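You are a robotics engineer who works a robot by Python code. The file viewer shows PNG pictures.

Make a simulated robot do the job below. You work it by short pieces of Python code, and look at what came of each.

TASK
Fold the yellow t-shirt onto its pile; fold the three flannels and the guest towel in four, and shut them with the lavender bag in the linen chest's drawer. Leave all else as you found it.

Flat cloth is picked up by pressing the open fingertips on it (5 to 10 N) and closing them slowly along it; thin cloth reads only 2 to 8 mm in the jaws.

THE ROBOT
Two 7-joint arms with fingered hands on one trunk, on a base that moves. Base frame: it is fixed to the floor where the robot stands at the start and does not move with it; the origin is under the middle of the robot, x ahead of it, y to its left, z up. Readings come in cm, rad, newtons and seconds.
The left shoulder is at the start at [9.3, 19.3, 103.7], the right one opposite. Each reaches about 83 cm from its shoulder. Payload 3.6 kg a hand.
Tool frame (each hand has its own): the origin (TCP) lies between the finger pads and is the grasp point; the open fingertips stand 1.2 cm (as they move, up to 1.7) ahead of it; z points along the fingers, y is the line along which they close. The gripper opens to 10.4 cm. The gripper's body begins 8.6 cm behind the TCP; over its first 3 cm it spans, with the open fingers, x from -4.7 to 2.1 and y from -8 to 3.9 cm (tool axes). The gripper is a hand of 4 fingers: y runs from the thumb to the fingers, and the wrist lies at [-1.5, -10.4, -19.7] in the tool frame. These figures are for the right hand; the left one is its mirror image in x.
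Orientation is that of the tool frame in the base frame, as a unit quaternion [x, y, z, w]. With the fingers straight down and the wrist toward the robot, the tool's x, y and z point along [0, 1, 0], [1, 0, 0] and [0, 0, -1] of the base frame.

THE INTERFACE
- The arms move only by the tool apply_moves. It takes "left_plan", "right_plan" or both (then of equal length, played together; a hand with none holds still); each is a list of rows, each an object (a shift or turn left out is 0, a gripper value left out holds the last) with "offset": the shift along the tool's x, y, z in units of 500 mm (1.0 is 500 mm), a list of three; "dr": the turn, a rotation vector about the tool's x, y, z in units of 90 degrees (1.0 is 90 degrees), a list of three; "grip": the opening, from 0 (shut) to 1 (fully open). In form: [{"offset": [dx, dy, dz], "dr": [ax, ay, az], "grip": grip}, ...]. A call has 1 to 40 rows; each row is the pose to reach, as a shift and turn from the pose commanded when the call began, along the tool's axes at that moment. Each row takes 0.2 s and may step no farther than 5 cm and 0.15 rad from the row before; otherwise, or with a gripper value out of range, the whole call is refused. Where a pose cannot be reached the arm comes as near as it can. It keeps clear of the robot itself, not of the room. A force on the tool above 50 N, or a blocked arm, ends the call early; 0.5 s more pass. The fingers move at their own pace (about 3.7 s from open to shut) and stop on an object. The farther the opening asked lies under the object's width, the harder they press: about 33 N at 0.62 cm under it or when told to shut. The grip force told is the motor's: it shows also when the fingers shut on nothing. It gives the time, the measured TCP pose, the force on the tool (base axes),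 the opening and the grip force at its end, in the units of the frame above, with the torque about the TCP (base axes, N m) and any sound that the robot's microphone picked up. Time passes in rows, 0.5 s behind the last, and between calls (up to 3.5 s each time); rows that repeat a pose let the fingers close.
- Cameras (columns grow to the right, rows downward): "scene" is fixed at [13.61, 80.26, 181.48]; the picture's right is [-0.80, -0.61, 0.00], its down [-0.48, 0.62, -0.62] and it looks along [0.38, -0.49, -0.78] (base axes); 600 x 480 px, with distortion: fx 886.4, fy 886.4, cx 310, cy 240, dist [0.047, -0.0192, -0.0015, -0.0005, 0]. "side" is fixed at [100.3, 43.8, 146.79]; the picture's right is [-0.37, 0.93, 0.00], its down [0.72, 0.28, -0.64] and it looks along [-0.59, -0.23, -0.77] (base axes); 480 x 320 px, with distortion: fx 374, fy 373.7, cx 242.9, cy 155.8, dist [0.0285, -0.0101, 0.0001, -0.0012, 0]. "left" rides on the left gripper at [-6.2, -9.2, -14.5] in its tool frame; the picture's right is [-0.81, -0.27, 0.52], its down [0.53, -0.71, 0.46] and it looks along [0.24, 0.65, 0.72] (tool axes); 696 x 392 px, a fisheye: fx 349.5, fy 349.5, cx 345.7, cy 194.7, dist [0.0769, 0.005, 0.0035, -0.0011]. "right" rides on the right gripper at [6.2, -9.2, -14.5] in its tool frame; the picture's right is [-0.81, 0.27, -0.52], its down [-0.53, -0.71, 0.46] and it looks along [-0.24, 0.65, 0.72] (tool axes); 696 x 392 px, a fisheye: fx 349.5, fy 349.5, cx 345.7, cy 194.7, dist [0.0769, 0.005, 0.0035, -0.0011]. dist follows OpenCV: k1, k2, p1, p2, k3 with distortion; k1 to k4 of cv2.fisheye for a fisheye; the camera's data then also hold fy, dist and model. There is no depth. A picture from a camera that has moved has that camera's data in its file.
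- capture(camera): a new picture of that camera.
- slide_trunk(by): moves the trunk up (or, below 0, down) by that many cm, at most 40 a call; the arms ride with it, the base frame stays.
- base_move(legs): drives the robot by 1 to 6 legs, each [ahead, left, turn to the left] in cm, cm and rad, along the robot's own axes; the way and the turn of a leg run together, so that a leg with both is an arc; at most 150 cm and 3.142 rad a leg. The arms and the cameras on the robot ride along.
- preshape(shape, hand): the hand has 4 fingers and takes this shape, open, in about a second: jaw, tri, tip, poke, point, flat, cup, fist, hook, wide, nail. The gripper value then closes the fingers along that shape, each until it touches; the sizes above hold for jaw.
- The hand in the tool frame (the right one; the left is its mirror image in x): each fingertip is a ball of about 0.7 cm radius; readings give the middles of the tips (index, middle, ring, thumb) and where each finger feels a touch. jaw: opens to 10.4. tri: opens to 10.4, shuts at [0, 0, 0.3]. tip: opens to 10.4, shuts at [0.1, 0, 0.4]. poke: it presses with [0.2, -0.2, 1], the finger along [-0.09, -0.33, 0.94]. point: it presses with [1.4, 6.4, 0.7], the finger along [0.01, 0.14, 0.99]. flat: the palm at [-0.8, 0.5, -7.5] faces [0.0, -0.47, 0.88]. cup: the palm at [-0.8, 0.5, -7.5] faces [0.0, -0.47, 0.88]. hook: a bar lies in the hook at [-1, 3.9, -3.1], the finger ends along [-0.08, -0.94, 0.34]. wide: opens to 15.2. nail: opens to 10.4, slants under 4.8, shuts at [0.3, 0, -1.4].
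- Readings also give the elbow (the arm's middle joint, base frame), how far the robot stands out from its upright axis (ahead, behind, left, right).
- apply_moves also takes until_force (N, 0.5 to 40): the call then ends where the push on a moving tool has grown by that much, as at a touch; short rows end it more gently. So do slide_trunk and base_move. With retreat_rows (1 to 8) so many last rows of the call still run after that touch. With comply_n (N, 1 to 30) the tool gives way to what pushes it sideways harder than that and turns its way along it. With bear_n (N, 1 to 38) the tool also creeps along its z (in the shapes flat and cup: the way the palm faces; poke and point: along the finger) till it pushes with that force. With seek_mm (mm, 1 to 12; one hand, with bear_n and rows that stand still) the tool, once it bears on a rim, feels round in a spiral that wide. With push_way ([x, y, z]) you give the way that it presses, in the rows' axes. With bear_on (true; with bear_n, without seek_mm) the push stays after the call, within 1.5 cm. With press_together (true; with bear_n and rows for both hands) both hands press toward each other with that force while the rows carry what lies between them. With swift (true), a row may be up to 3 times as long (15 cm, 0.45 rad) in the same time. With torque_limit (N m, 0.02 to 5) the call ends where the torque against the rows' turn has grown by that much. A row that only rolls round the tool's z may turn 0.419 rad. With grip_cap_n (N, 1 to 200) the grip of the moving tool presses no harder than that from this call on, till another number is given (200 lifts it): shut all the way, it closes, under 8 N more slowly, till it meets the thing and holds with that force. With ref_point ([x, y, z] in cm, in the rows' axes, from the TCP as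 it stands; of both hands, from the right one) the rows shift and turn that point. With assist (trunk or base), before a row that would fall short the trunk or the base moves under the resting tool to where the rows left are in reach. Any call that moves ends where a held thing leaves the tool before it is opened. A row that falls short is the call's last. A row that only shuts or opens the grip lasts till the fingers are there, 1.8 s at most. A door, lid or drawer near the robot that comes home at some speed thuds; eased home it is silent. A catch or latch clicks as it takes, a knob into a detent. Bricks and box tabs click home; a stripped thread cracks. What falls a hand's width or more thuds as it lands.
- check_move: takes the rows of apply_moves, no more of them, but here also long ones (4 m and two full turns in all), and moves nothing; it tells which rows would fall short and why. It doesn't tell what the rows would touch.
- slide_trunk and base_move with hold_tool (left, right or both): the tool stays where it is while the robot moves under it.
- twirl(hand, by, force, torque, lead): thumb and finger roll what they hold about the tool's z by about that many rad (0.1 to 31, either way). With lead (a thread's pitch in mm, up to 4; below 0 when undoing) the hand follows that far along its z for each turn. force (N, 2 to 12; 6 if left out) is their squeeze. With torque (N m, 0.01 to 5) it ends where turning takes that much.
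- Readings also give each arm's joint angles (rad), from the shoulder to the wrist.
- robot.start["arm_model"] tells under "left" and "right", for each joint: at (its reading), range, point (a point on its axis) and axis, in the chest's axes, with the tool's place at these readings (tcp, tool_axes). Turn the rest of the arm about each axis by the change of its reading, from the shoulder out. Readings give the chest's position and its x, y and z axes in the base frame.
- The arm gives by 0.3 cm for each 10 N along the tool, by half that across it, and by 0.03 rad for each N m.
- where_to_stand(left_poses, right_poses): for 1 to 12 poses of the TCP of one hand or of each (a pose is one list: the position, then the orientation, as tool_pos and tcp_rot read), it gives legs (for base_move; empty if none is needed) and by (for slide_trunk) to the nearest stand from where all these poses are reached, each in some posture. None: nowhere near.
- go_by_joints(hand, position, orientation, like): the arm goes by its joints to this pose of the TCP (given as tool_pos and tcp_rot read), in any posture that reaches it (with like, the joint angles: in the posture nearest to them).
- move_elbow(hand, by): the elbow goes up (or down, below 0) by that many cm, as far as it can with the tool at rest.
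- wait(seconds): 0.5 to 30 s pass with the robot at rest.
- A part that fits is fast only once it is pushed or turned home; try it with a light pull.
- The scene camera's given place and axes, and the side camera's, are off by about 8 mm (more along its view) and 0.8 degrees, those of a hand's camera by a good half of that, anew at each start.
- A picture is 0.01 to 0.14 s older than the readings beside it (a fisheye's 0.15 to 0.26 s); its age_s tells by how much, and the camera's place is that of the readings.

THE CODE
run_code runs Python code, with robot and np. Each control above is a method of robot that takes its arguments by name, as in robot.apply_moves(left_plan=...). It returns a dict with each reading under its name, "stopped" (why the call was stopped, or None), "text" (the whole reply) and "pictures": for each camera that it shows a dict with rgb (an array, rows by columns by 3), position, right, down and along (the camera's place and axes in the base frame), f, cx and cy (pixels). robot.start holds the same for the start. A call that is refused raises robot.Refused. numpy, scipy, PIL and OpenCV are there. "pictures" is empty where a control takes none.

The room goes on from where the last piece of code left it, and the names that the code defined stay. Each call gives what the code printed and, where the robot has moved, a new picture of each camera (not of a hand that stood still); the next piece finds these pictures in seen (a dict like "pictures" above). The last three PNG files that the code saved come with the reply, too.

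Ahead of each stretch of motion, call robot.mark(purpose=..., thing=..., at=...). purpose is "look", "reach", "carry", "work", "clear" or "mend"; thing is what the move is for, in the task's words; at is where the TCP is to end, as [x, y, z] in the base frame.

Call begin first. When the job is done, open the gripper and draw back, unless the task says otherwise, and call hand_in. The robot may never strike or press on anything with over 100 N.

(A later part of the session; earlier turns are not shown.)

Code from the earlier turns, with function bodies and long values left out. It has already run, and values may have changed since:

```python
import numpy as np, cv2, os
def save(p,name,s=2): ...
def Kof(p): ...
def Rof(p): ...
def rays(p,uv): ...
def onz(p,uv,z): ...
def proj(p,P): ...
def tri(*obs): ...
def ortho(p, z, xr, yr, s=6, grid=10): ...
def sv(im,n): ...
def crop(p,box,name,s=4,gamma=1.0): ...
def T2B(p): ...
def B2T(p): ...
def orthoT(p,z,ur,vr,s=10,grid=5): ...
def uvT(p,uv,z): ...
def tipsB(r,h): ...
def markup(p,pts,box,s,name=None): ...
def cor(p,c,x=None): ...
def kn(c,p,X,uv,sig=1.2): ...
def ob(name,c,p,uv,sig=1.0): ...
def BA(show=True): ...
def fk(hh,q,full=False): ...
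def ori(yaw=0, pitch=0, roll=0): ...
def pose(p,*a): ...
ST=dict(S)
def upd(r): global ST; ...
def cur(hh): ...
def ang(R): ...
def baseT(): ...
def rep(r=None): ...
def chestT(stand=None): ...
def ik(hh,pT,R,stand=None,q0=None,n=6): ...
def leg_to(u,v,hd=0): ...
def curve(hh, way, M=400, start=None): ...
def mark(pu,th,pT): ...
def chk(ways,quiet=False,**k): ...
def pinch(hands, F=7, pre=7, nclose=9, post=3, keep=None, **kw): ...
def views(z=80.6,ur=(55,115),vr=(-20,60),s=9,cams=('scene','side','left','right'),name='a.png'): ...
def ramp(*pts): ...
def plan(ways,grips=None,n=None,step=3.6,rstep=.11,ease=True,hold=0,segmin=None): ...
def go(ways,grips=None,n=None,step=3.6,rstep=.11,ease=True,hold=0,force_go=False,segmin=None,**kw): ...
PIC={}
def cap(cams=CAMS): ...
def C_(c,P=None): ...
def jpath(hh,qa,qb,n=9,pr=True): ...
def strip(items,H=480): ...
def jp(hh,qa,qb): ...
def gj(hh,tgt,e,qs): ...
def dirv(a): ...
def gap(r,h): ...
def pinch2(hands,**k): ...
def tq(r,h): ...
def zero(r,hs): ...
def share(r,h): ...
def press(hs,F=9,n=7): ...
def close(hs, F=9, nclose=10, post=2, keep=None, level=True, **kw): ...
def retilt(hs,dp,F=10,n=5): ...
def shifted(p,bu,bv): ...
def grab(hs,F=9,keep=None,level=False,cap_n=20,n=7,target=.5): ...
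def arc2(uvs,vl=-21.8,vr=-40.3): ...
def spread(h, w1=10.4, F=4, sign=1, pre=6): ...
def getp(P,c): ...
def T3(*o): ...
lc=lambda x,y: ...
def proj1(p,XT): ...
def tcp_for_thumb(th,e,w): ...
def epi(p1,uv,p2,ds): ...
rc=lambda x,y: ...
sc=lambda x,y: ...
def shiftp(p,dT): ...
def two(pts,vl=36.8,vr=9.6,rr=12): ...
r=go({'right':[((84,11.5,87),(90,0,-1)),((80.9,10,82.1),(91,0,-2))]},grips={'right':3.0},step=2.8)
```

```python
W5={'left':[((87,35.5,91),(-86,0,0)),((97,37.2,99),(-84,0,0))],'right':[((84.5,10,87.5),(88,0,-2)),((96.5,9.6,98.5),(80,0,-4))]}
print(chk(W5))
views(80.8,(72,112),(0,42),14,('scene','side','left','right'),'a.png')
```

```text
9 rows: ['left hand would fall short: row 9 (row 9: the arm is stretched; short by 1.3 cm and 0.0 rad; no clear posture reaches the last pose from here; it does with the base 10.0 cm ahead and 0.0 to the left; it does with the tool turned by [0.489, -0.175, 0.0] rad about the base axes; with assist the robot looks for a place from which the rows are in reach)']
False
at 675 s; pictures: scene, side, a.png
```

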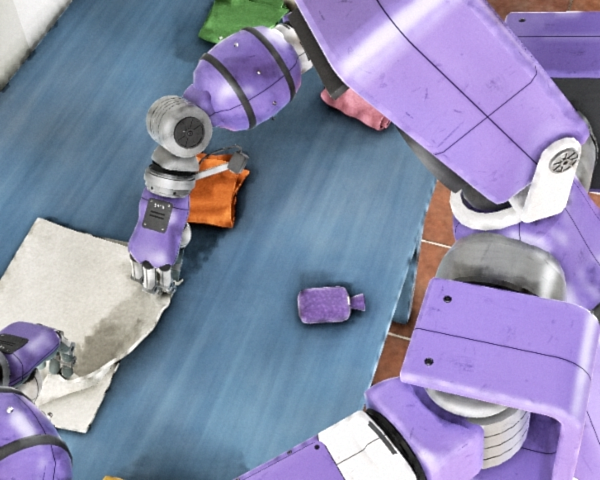

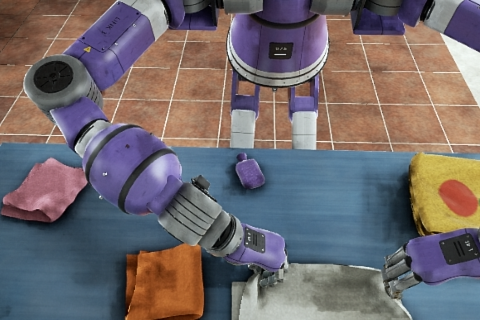

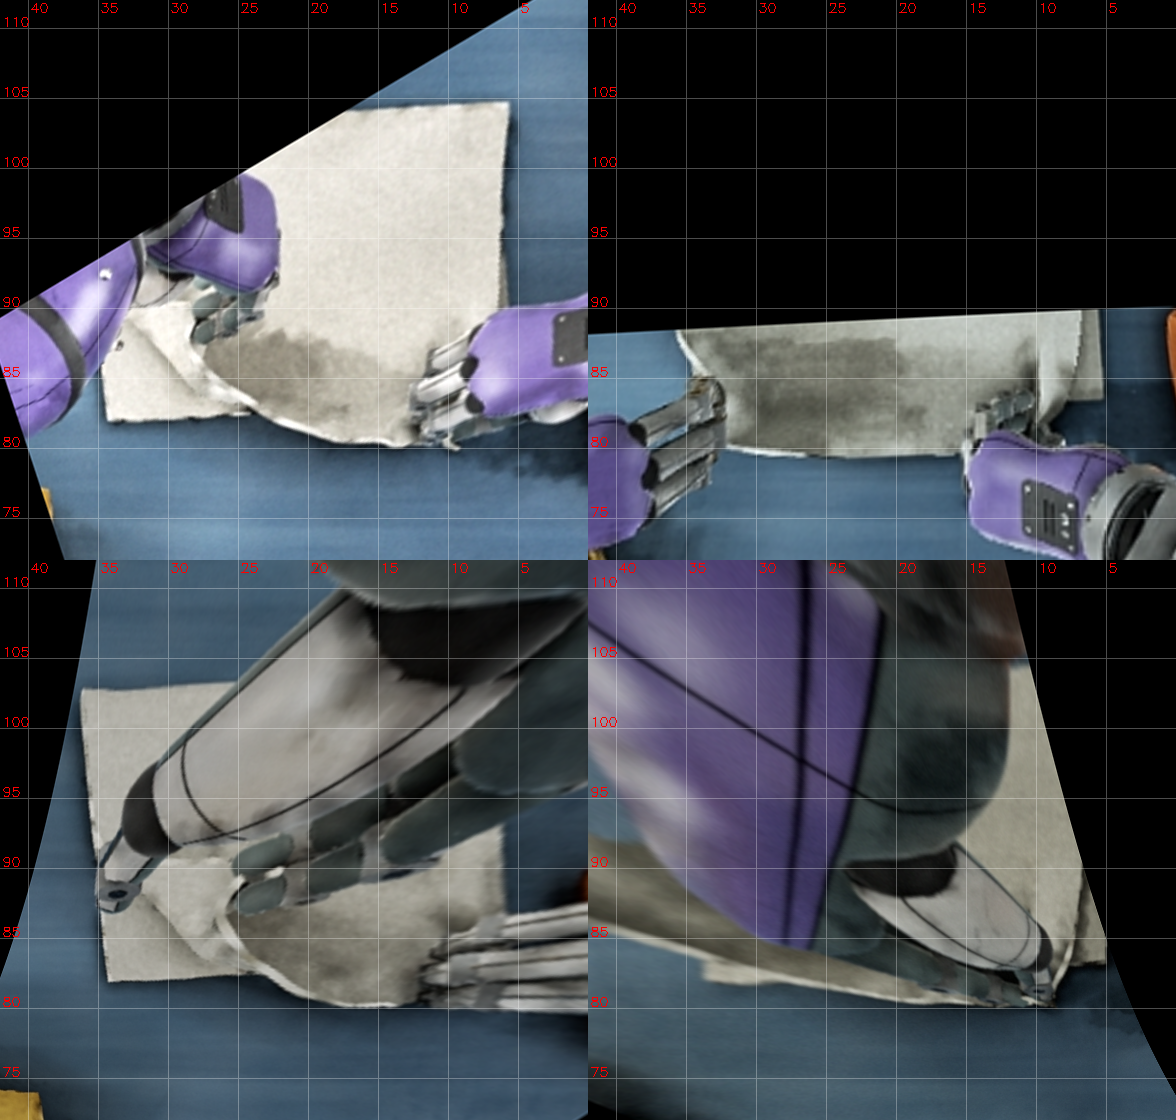

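```python
mark('mend','guest towel',(88,9.8,93))
r=go({'left':[((88,37.3,94),(-86,0,4))],'right':[((88,9.8,93),(86,0,-4))]},step=2.4)
r=robot.base_move(legs=[leg_to(37,29,0)],hold_tool='both');rep(r)
cap(); PT21=dict(PIC)
views(80.8,(72,112),(0,42),14,('scene','side','left','right'),'a.png')
```

```text
t 676.7 stopped: None []
  left [88.1 37.3 94. ] ypr [-86.  -0.   4.] F [ 0.3 -0.4 -0.1] w 4.76 gf 0.0 elb [ 60.  56. 113.] q [ 2.05  0.91 -1.47  1.29  2.09 -1.29 -1.22]
  right [88.   9.7 92.9] ypr [86. -0. -4.] F [ 0.3  0.1 -0.2] w 0.31 gf 22.0 elb [ 66. -20. 112.] q [ 2.04  0.56 -1.5   1.4   1.9  -1.07 -0.78]
  base [30.6 13.6 -0.3] chest [ 36.4  13.6 114.6] trunk [-37.0, 16.7] out [63.0, 27.0, 49.0, 40.0]
t 680.8 stopped: None []
  left [88.  37.3 94. ] ypr [-86.  -0.   4.] F [ 0.5 -0.1 -0.3] w 4.78 gf 0.0 elb [ 68.  69. 114.] q [ 2.09  0.82 -1.55  1.75  1.89 -1.02 -0.68]
  right [88.   9.7 92.9] ypr [86. -0. -4.] F [ 0.3 -0.1 -0.3] w 0.31 gf 22.1 elb [ 63. -16. 112.] q [ 2.    1.04 -1.46  1.69  2.   -1.15 -0.97]
  base [36.7 28.6  0. ] chest [ 42.7  28.9 114.7] trunk [-37.0, 16.6] out [56.0, 27.0, 46.0, 52.0]
at 681 s; pictures: scene, right, left, side, a.png
```

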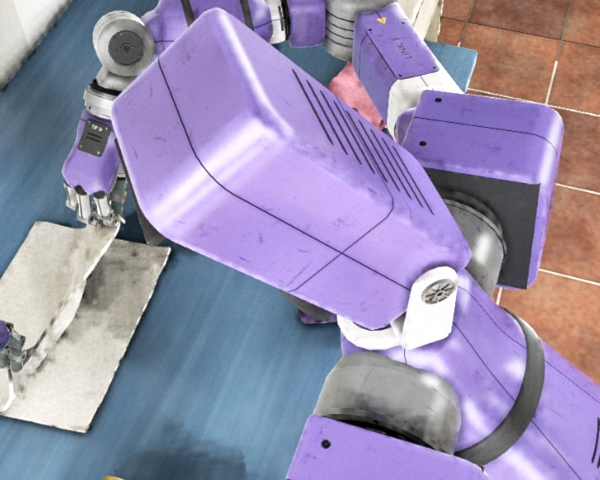

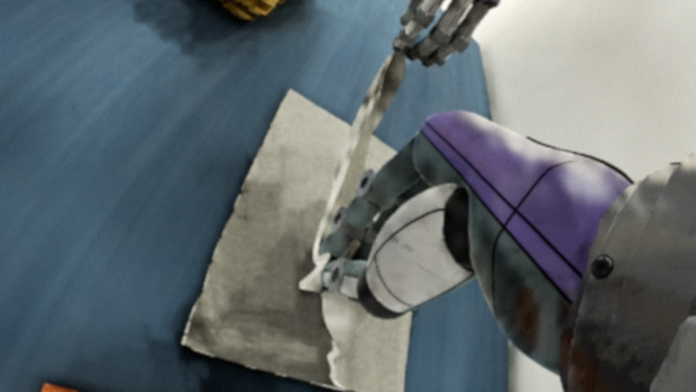

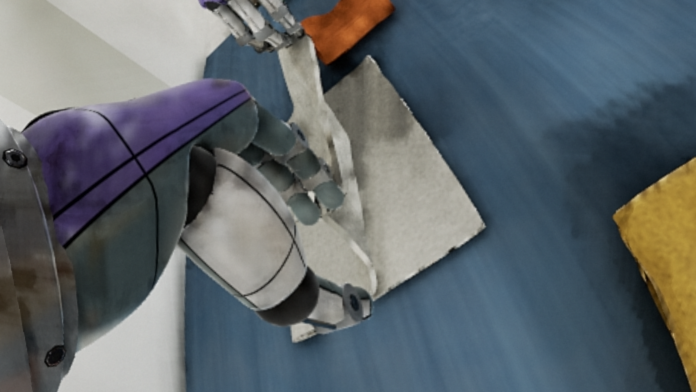

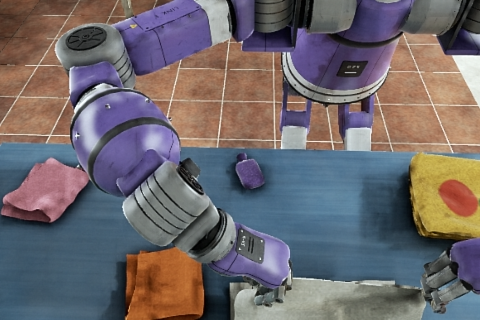

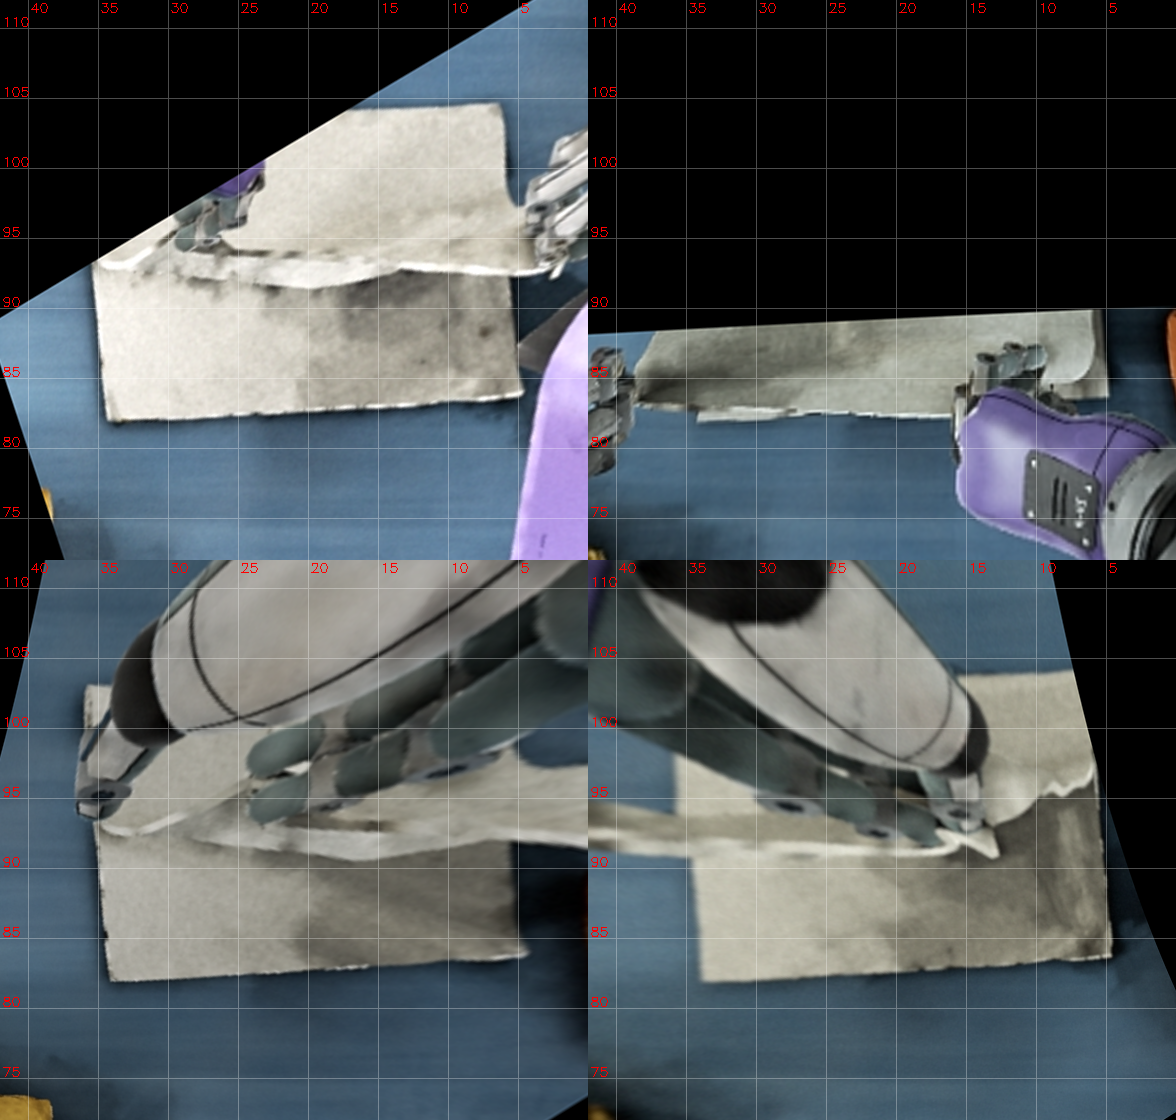

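```python
W6={'left':[((95,38.3,102),(-84,0,14)),((104.3,38.9,102.3),(-80,0,24)),((104.5,38.9,100),(-80,0,24)),((96,38.4,100.5),(-84,0,14)),((88,37.8,95),(-86,0,8)),((83,37.4,86.5),(-87,0,5))],
    'right':[((96.5,10.6,101),(84,0,-14)),((106,11.2,101.3),(80,0,-24)),((106.2,11.2,99),(80,0,-24)),((98,10.7,99.5),(85,0,-14)),((90.5,10.1,94),(90,0,-8)),((86,9.6,86),(93,0,-4))]}
print(chk(W6,step=2.4))
mark('mend','guest towel',(86,9.6,86))
r=go(W6,step=2.4)
cap(); PT22=dict(PIC)
views(80.8,(72,112),(0,42),14,('scene','side','left','right'),'a.png')
```

```text
24 rows: ['every row is in reach']
True
t 686.0 stopped: None []
  left [83.  37.4 86.5] ypr [-87.   0.   5.] F [ 0.3 -0.   0. ] w 4.76 gf 0.0 elb [ 66.  71. 110.] q [ 1.96  0.91 -1.64  1.95  1.71 -0.84 -0.63]
  right [86.   9.6 86. ] ypr [93. -0. -4.] F [ 0.4 -0.3 -0.1] w 0.31 gf 21.7 elb [ 62. -16. 109.] q [ 1.84  1.05 -1.48  1.7   1.98 -1.08 -1.16]
  base [36.7 28.6  0. ] chest [ 42.8  29.  114.7] trunk [-37.0, 16.6] out [55.0, 27.0, 49.0, 52.0]
at 686 s; pictures: scene, right, left, side, a.png
```

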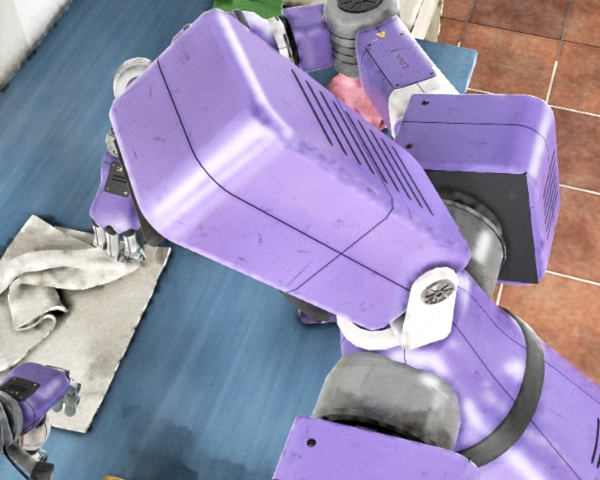

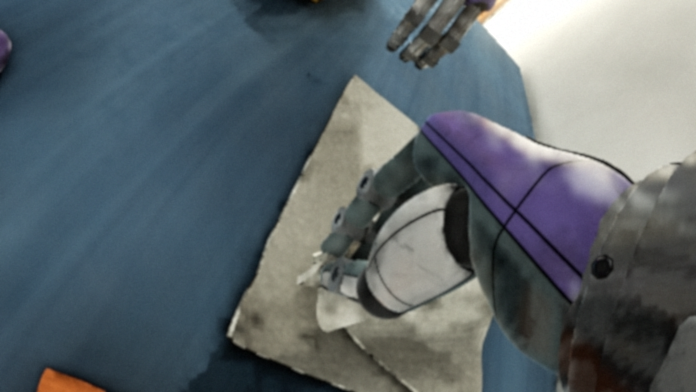

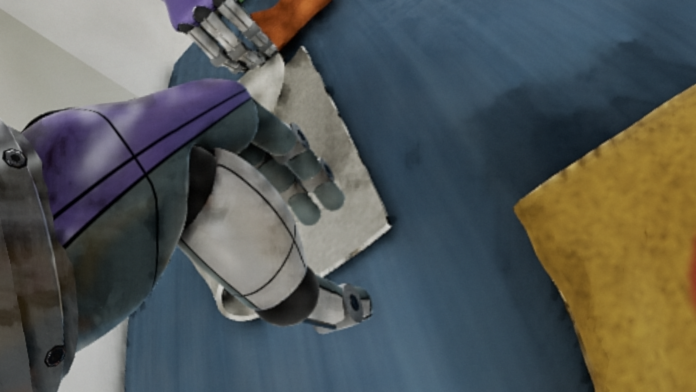

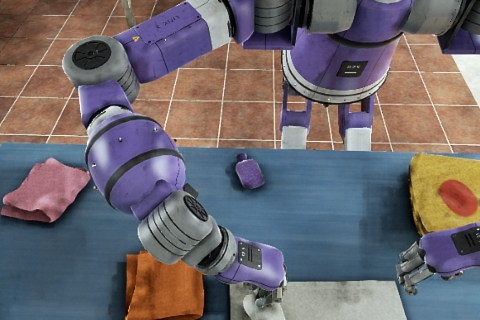

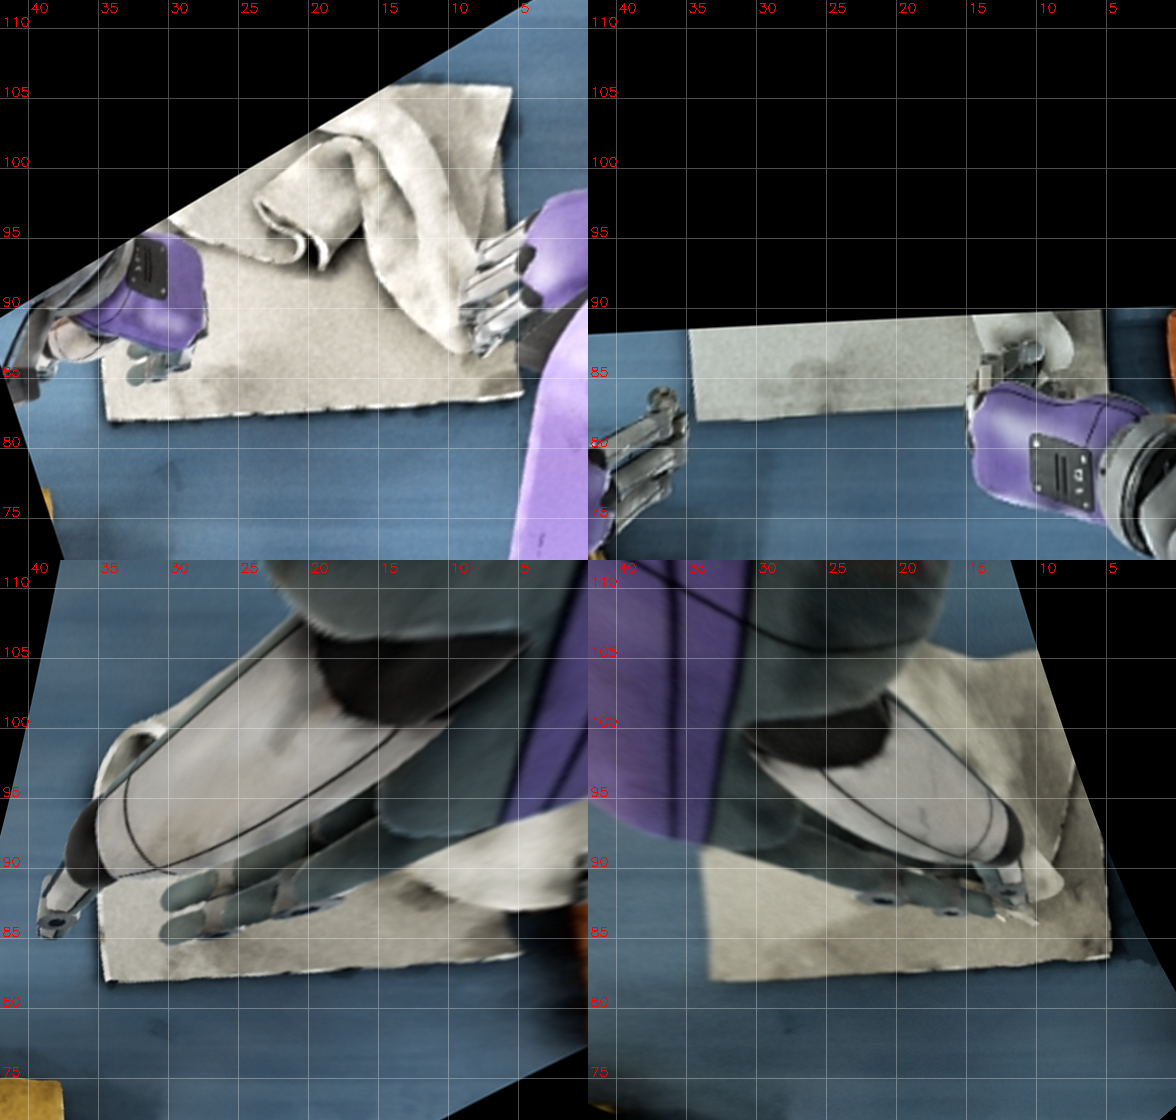

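```python
crop(PIC['scene'],(0,200,180,400),'a.png',6,1.5)
```

```text
at 686 s; pictures: a.png
```

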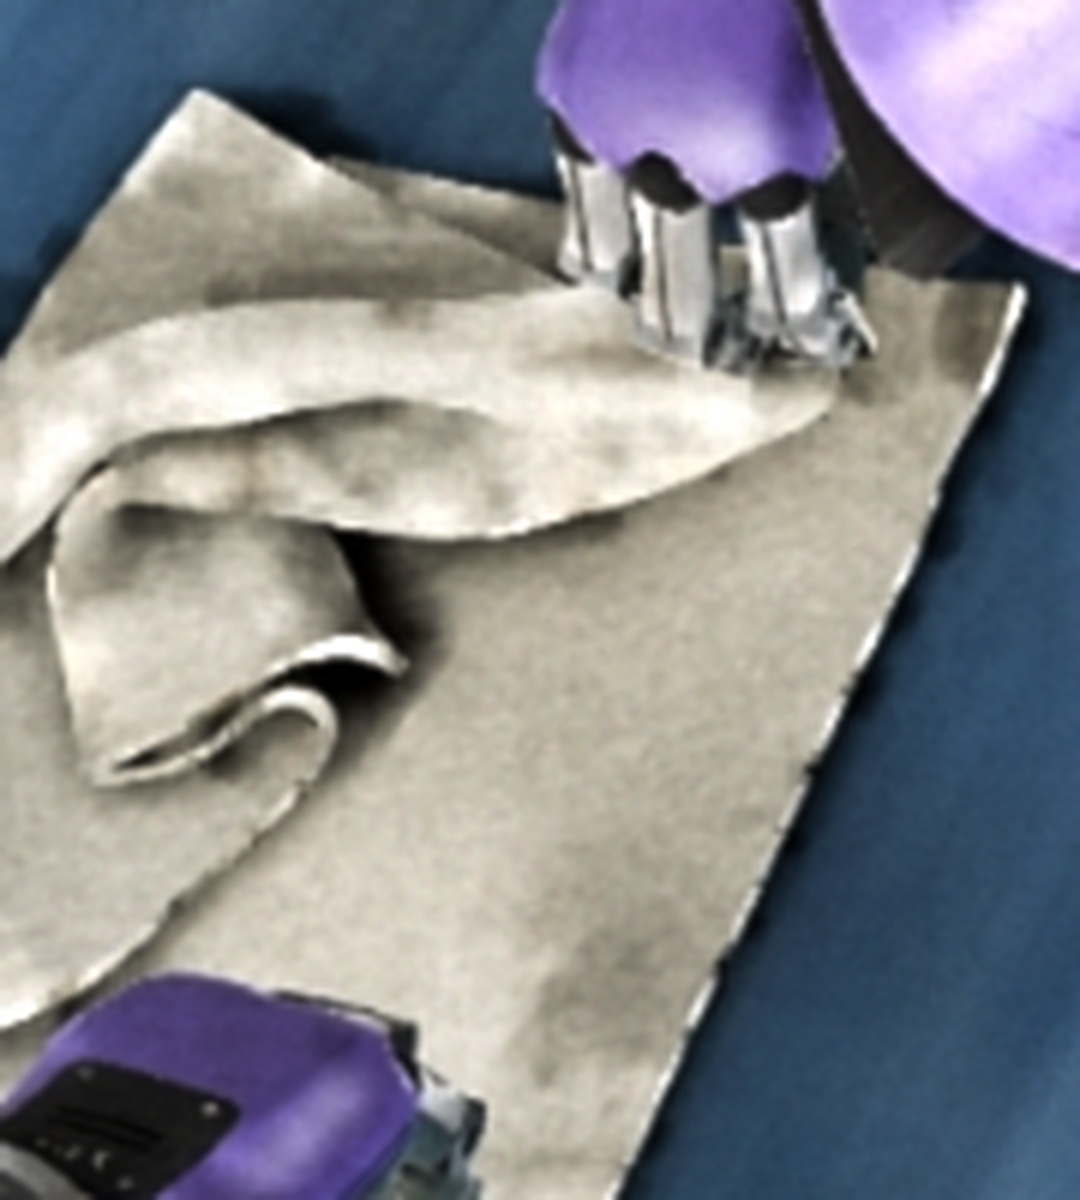

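```python
W7={'left':[((85,30,90),(-45,12,0)),((87,21.5,88),(0,30,0))]}
print(chk(W7), ik('left',(94,19,83),ori(10,30,0),None,np.array(ST['left_joint angles']),1))
mark('mend','guest towel',(87,21.5,88))
r=go(W7,grips={'left':3.2})
cap(); PT23=dict(PIC)
crop(PIC['left'],(260,130,520,392),'a.png',4,1.0)
crop(PIC['scene'],(0,200,180,400),'b.png',5,1.5)
```

```text
17 rows: ['every row is in reach']
True (np.float64(0.0), array([ 1.57,  0.01, -1.59,  1.52, -0.13, -1.67,  1.66]), array([71., 46., 98.]))
t 689.9 stopped: None []
  left [87.  21.5 88. ] ypr [ 0. 30.  0.] F [ 0.4 -0.1 -0.2] w 3.12 gf 0.1 elb [72. 52. 98.] q [ 1.6   0.2  -1.59  2.   -0.12 -1.81  1.56]
  right [86.1  9.6 86. ] ypr [93. -0. -4.] F [ 0.4 -0.4 -0.1] w 0.31 gf 22.3 elb [ 62. -16. 109.] q [ 1.85  1.05 -1.48  1.7   1.98 -1.08 -1.16]
  base [36.7 28.6  0. ] chest [ 42.8  29.  114.7] trunk [-37.0, 16.6] out [55.0, 27.0, 28.0, 52.0]
at 690 s; pictures: scene, left, side, a.png, b.png
```

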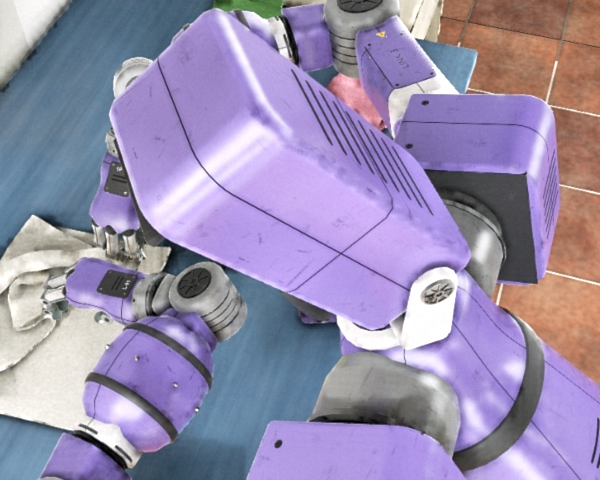

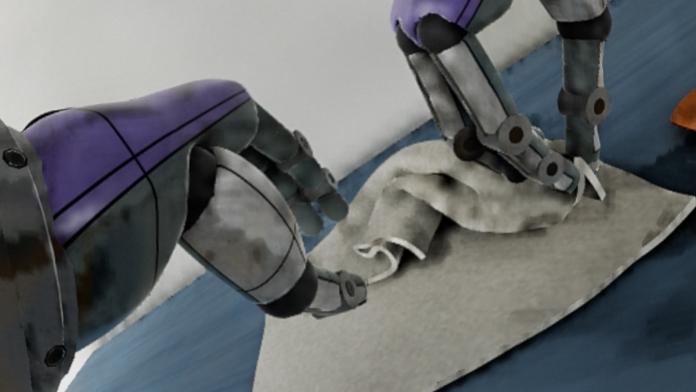

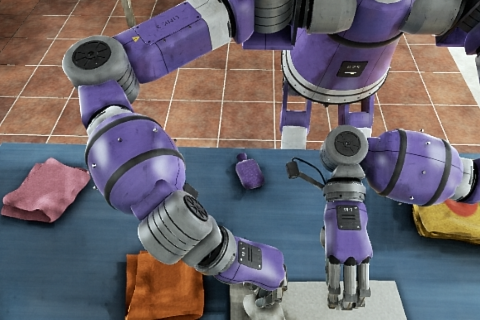

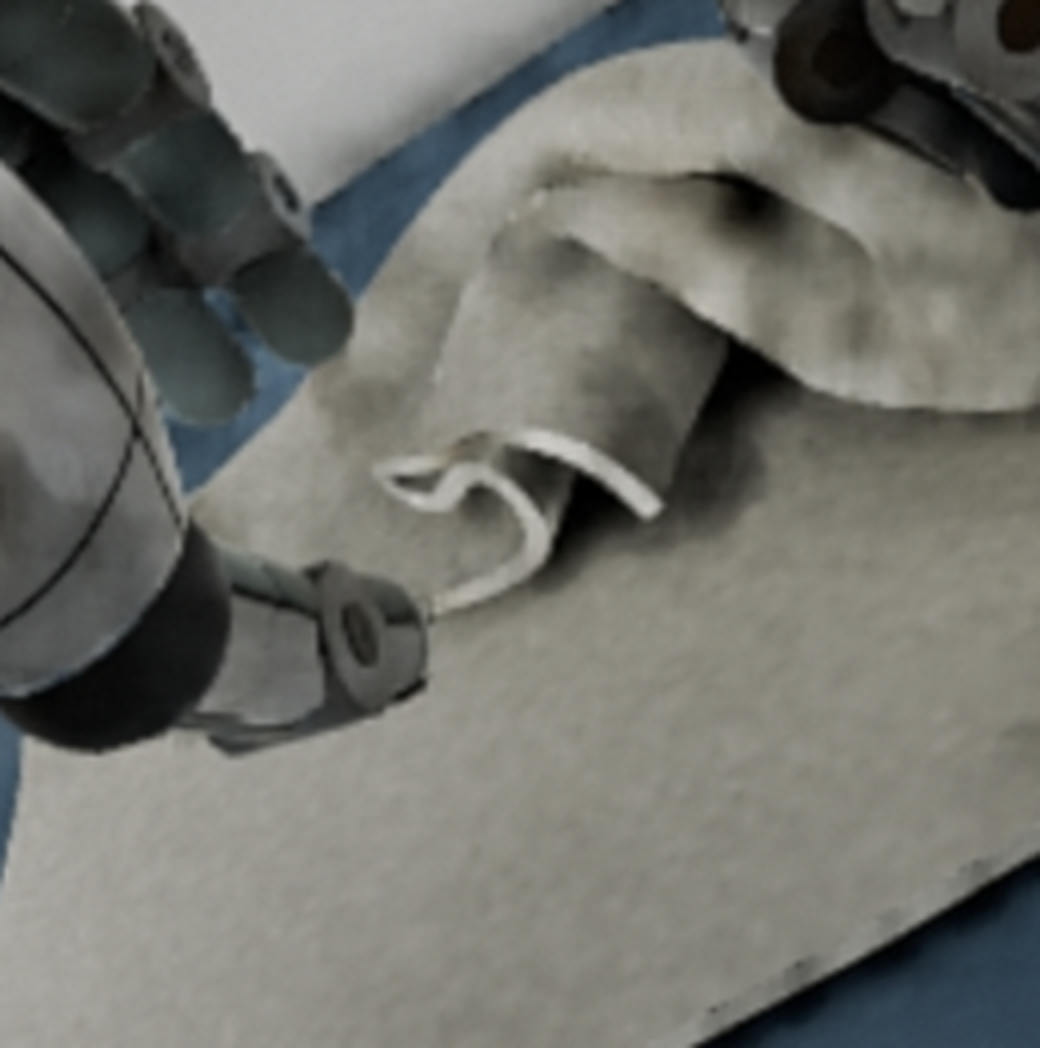

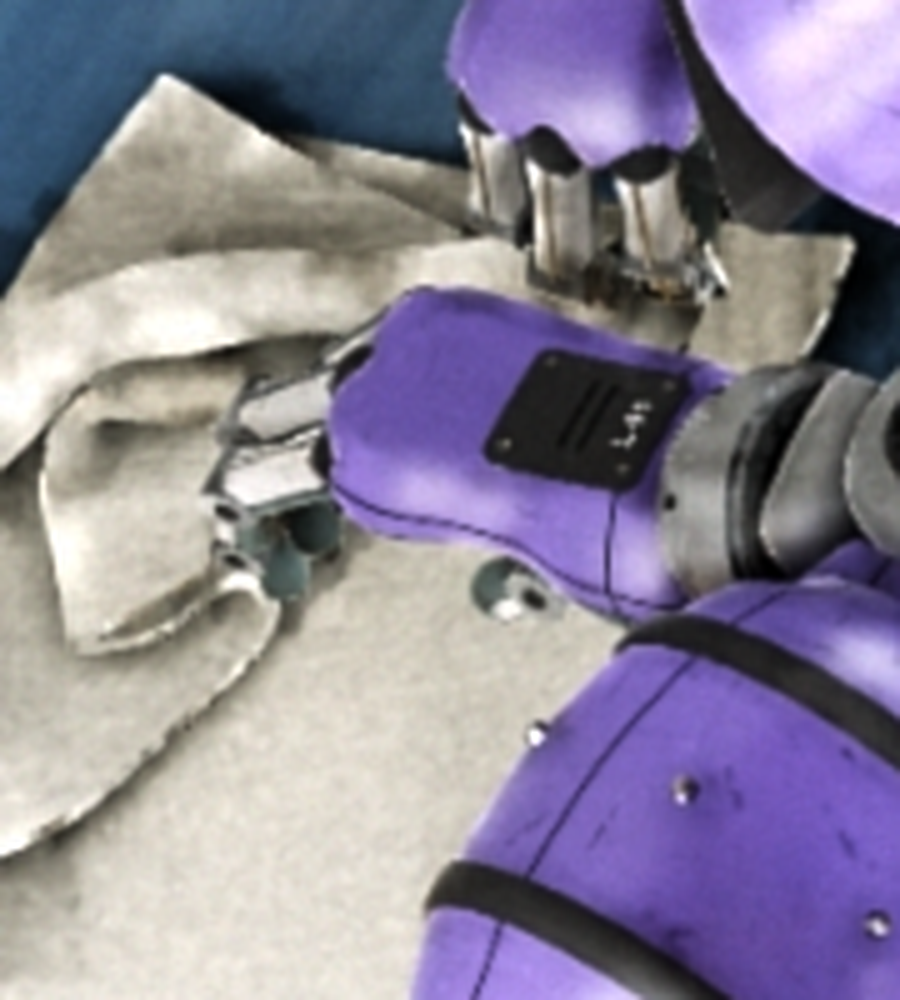

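```python
Lf=C_('left');C22=C_('scene',PT22)
lc=lambda x,y:(260+x/4,130+y/4); sc=lambda x,y:(x/6,200+y/6)
for nm,a_,b_ in (('K1',(657,515),(405,665)),('arch',(545,437),(325,648)),('loop',(545,535),(333,720)),('looptop',(490,475),(285,695)),('S end',(378,470),(100,775)),('short hem',(728,345),(340,535))):
    print(nm,T3((Lf,lc(*a_)),(C22,sc(*b_))))
```

```text
K1 (array([92.4, 19.2, 81.2]), [0.06, 0.06])
arch (array([93.4, 20.3, 83. ]), [0.02, 0.02])
loop (array([93. , 21.2, 81.6]), [0.04, 0.04])
looptop (array([93.7, 21.6, 82.8]), [0.01, 0.01])
S end (array([96.8, 24.4, 82.4]), [0.1, 0.1])
short hem (array([95.2, 16.8, 81.7]), [0.05, 0.05])
at 690 s; pictures: none, as the robot has not moved
```

```python
W8={'left':[((86,27,92),(0,22,-15)),((88,33,98),(5,8,-50))],'right':[((88,10.5,97),(85,0,-6)),((92.5,14,119),(60,10,-5))]}
print(chk(W8))
for h in W8:
    q=np.array(ST[h+'_joint angles'])
    for pp,ee in W8[h]+([((91,22,92),(5,5,-55))] if h=='left' else []):
        er,q,el=ik(h,pp,ori(*ee),None,q,1);print(h,pp,er,q,el)
```

```text
12 rows: ['every row is in reach']
True
left (86, 27, 92) 0.0 [ 1.59  0.54 -1.39  2.29  0.14 -1.55  1.59] [ 69.  62. 100.]
left (88, 33, 98) 0.0 [ 1.52  1.   -1.11  2.27  0.62 -0.78  1.76] [ 61.  73. 104.]
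left (91, 22, 92) 0.0 [ 1.41  0.6  -1.16  1.99  0.36 -0.78  1.84] [66. 64. 97.]
right (88, 10.5, 97) 0.0 [ 2.03  1.05 -1.37  1.74  1.96 -1.19 -0.88] [ 63. -16. 113.]
right (92.5, 14, 119) 0.0 [ 2.38  0.86 -1.21  1.52  1.9  -1.33 -0.29] [ 66. -12. 121.]
at 690 s; pictures: scene, side
```

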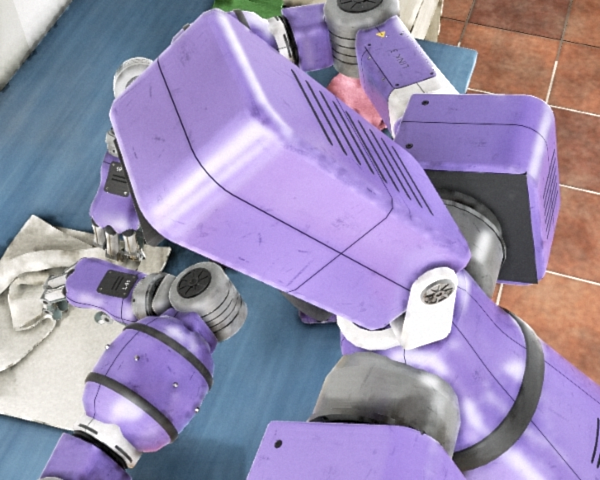

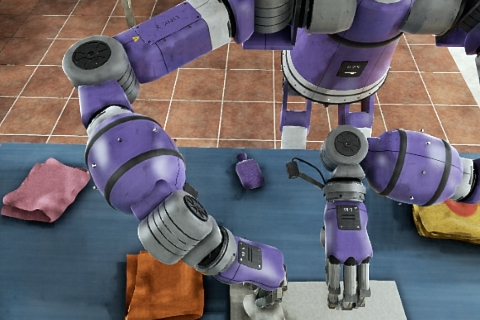

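```python
W8={'left':[((86,27,92),(0,22,-15)),((87,32,99),(5,8,-50))],'right':[((88,10.5,97),(88,0,-6)),((92.5,13,119),(80,5,-8))]}
mark('mend','guest towel',(92.5,13,119))
r=go(W8,step=2.6,hold=3)
cap(); PT24=dict(PIC)
crop(PIC['left'],(260,0,696,392),'a.png',2.6,1.0)
crop(PIC['scene'],(0,120,220,450),'b.png',3.2,1.5)
```

```text
t 693.6 stopped: None []
  left [87. 32. 99.] ypr [  5.   8. -50.] F [ 0.5 -0.3  0. ] w 3.12 gf 0.0 elb [ 61.  73. 104.] q [ 1.49  0.97 -1.06  2.3   0.63 -0.85  1.76]
  right [ 92.6  13.  118.9] ypr [80.  5. -8.] F [ 0.2 -0.4 -0.6] w 0.31 gf 21.9 elb [ 68. -10. 122.] q [ 2.42  0.76 -1.28  1.28  2.1  -1.51 -0.75]
  base [36.7 28.6  0. ] chest [ 42.8  29.  114.7] trunk [-37.0, 16.6] out [60.0, 27.0, 51.0, 46.0]
at 695 s; pictures: scene, right, left, side, a.png, b.png
```

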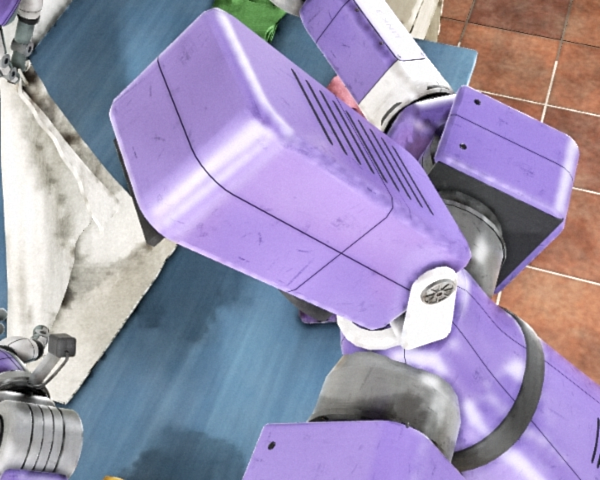

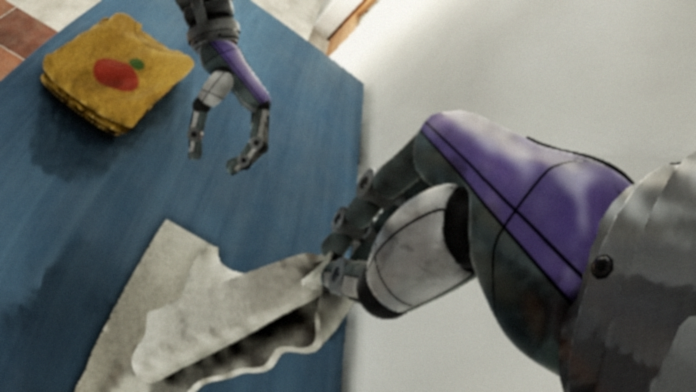

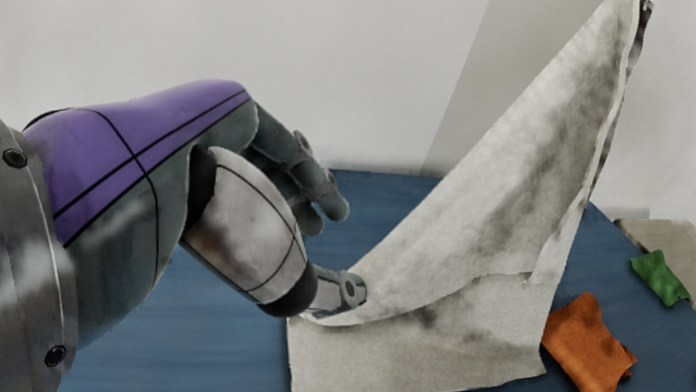

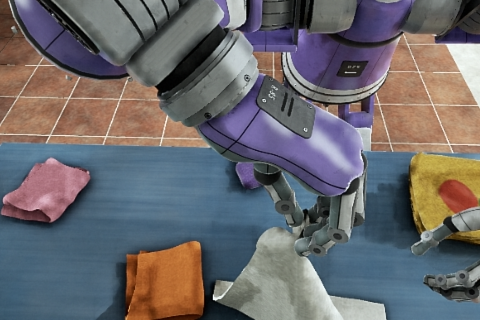

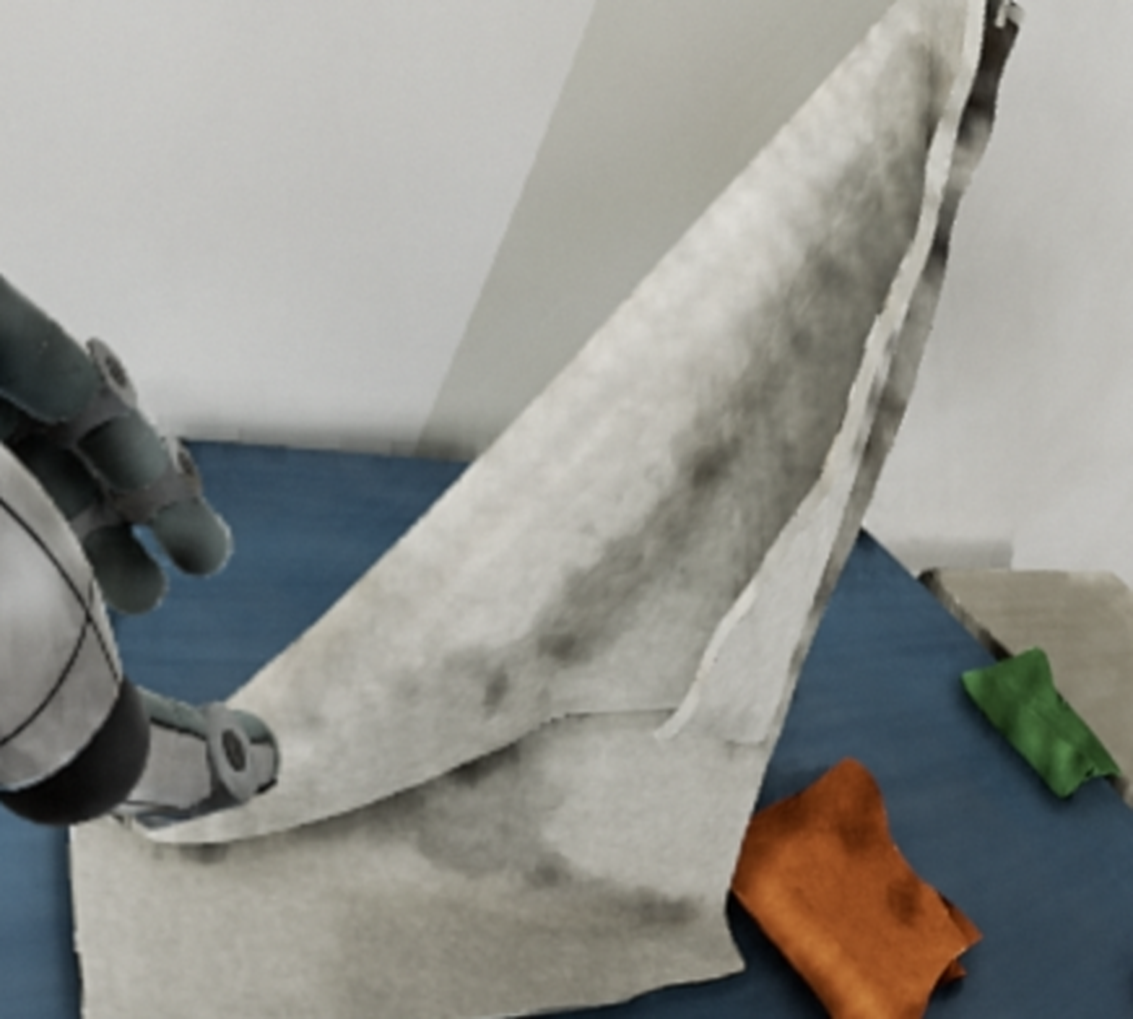

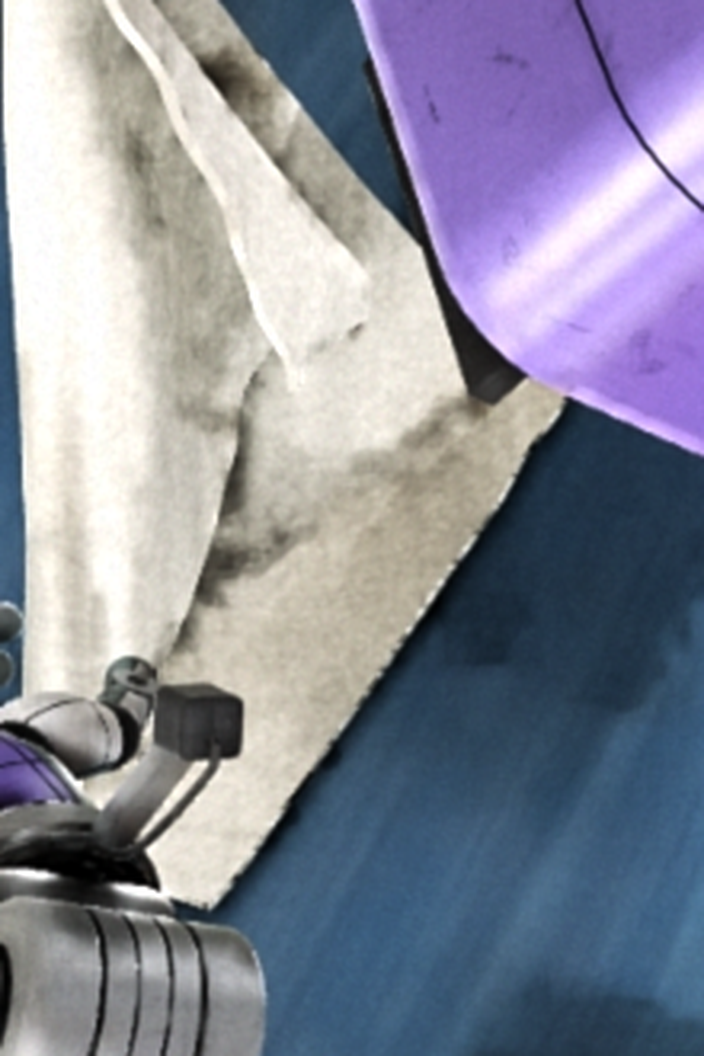

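```python
Lf,Cc,Rr,S=C_('left'),C_('scene'),C_('right'),C_('side')
lc=lambda x,y:(260+x/2.6,y/2.6); sc=lambda x,y:(x/3.2,120+y/3.2)
K={}
for nm,a_,b_ in (('K1',(660,738),(295,388)),('fold',(768,742),(368,322)),('hem3',(705,660),(258,315)),('hem8',(820,485),(222,205)),('behind',(565,714),(238,400)),('behind2',(680,710),(268,352))):
    K[nm]=T3((Lf,lc(*a_)),(Cc,sc(*b_)));print(nm,K[nm],proj(Rr,T2B(K[nm][0])).round(0),proj(S,T2B(K[nm][0])).round(0))
crop(PIC['right'],(60,200,360,392),'a.png',4,1.3)
```

```text
K1 (array([87.5, 15.5, 94.1]), [0.12, 0.12]) [[156. 296.]] [[299. 277.]]
fold (array([86. , 12.2, 95. ]), [0.04, 0.04]) [[133. 319.]] [[276. 263.]]
hem3 (array([89.1, 14. , 96.2]), [0.4, 0.4]) [[170. 312.]] [[290. 282.]]
hem8 (array([ 89.1,  14.1, 102.9]), [0.24, 0.24]) [[190. 295.]] [[295. 261.]]
behind (array([91.8, 14.3, 90.2]), [0.01, 0.01]) [[180. 327.]] [[289. 316.]]
behind2 (array([88.5, 14.7, 94.8]), [0.54, 0.54]) [[164. 306.]] [[294. 282.]]
at 695 s; pictures: a.png
```

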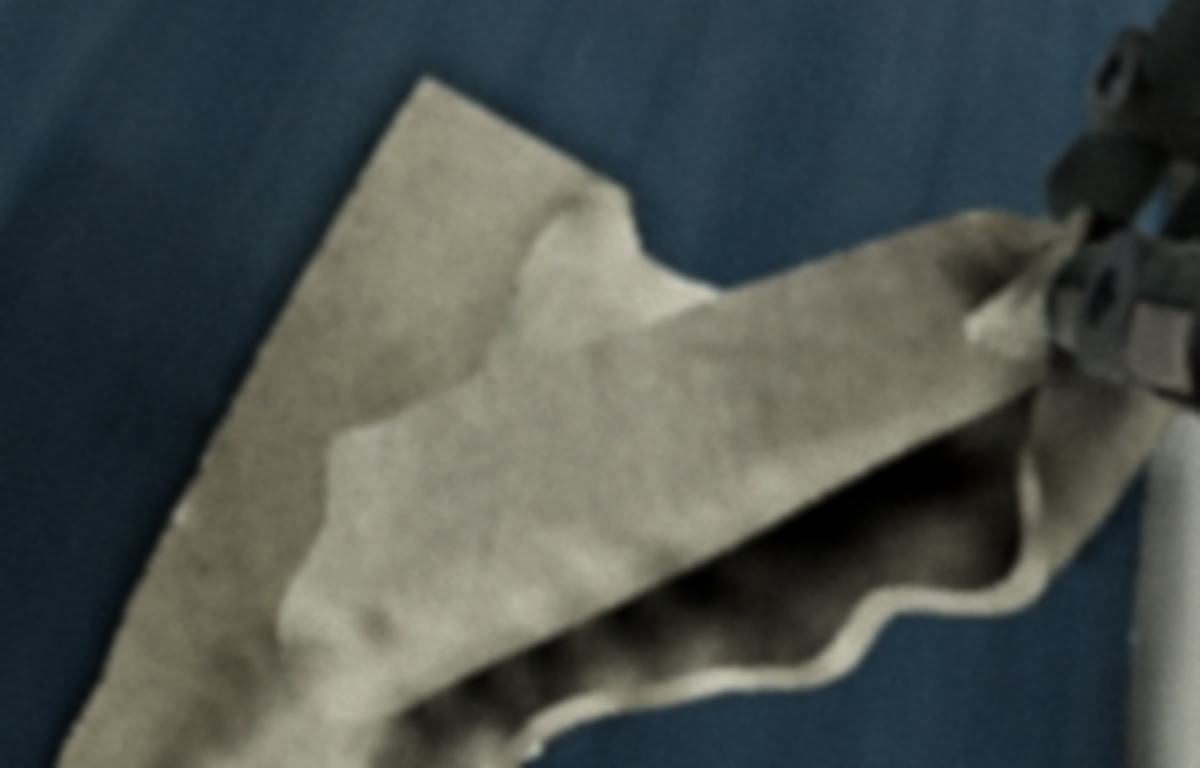

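```python
cap(); PT25=dict(PIC)
Lf,Cc,Rr,S=C_('left'),C_('scene'),C_('right'),C_('side')
a=strip([(PIC['left'],(470,220,590,330)),(PIC['scene'],(50,170,150,270)),(PIC['right'],(100,270,220,392)),(PIC['side'],(220,210,340,320))],400)
sv(np.vstack([a[:,:836],a[:,836:836*2] if a.shape[1]>=1672 else np.pad(a[:,836:],((0,0),(0,1672-a.shape[1]),(0,0)))]),'a.png')
print(T3((Lf,lc(660,738)),(Rr,(142.5,309))),T3((Cc,sc(295,388)),(Rr,(142.5,309))))
print(T3((Lf,lc(768,742)),(Rr,(130,355))),T3((Cc,sc(368,322)),(Rr,(130,355))),T3((S,(272,228)),(Rr,(130,355))))
print(B2T(Lf['position']),B2T(Rr['position']))
```

```text
(array([87.4, 14.2, 93.2]), [0.68, 0.68]) (array([87.5, 14.5, 92.8]), [0.85, 0.85])
(array([87.2,  9.1, 93.1]), [0.13, 0.13]) (array([87.6,  9.5, 91.2]), [0.38, 0.38]) (array([ 85.8,   9.4, 104.4]), [1.73, 1.73])
[ 75.4098039   37.34910245 110.83313177] [ 83.09165979   4.25424363 131.75434449]
at 696 s; pictures: a.png
```

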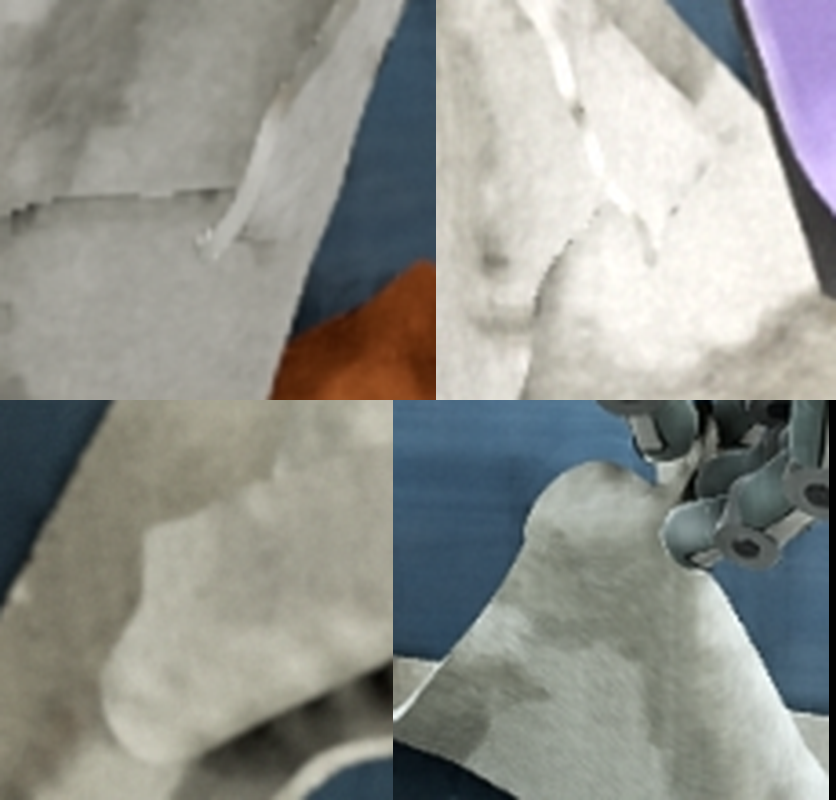

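```python
e4=(0,0,-60)
W9={'left':[((87.3,18.6,98.6),e4)]}
print(ik('left',(87.6,12,95),ori(*e4),None,np.array(ST['left_joint angles']),1))
mark('mend','guest towel',(87.3,18.6,98.6))
r=go(W9,grips={'left':2.8},step=2.6)
cap(); PT26=dict(PIC)
crop(PIC['left'],(280,130,560,392),'a.png',4,1.0)
crop(PIC['right'],(60,200,300,392),'b.png',4,1.3)
```

```text
(np.float64(0.0), array([ 1.54,  0.38, -1.28,  1.93,  0.38, -0.84,  2.01]), array([70., 57., 98.]))
t 698.1 stopped: None []
  left [87.4 18.6 98.6] ypr [  0.   0. -60.] F [ 0.5 -0.1 -0.1] w 2.78 gf 0.1 elb [68. 63. 99.] q [ 1.49  0.56 -1.1   2.09  0.56 -0.88  1.86]
  right [ 92.6  13.  118.9] ypr [80.  5. -8.] F [ 0.4 -0.1 -0.8] w 0.31 gf 22.4 elb [ 68. -10. 122.] q [ 2.42  0.76 -1.28  1.28  2.1  -1.51 -0.75]
  base [36.7 28.6  0. ] chest [ 42.8  29.  114.7] trunk [-37.0, 16.6] out [60.0, 27.0, 41.0, 46.0]
at 698 s; pictures: scene, left, side, a.png, b.png
```

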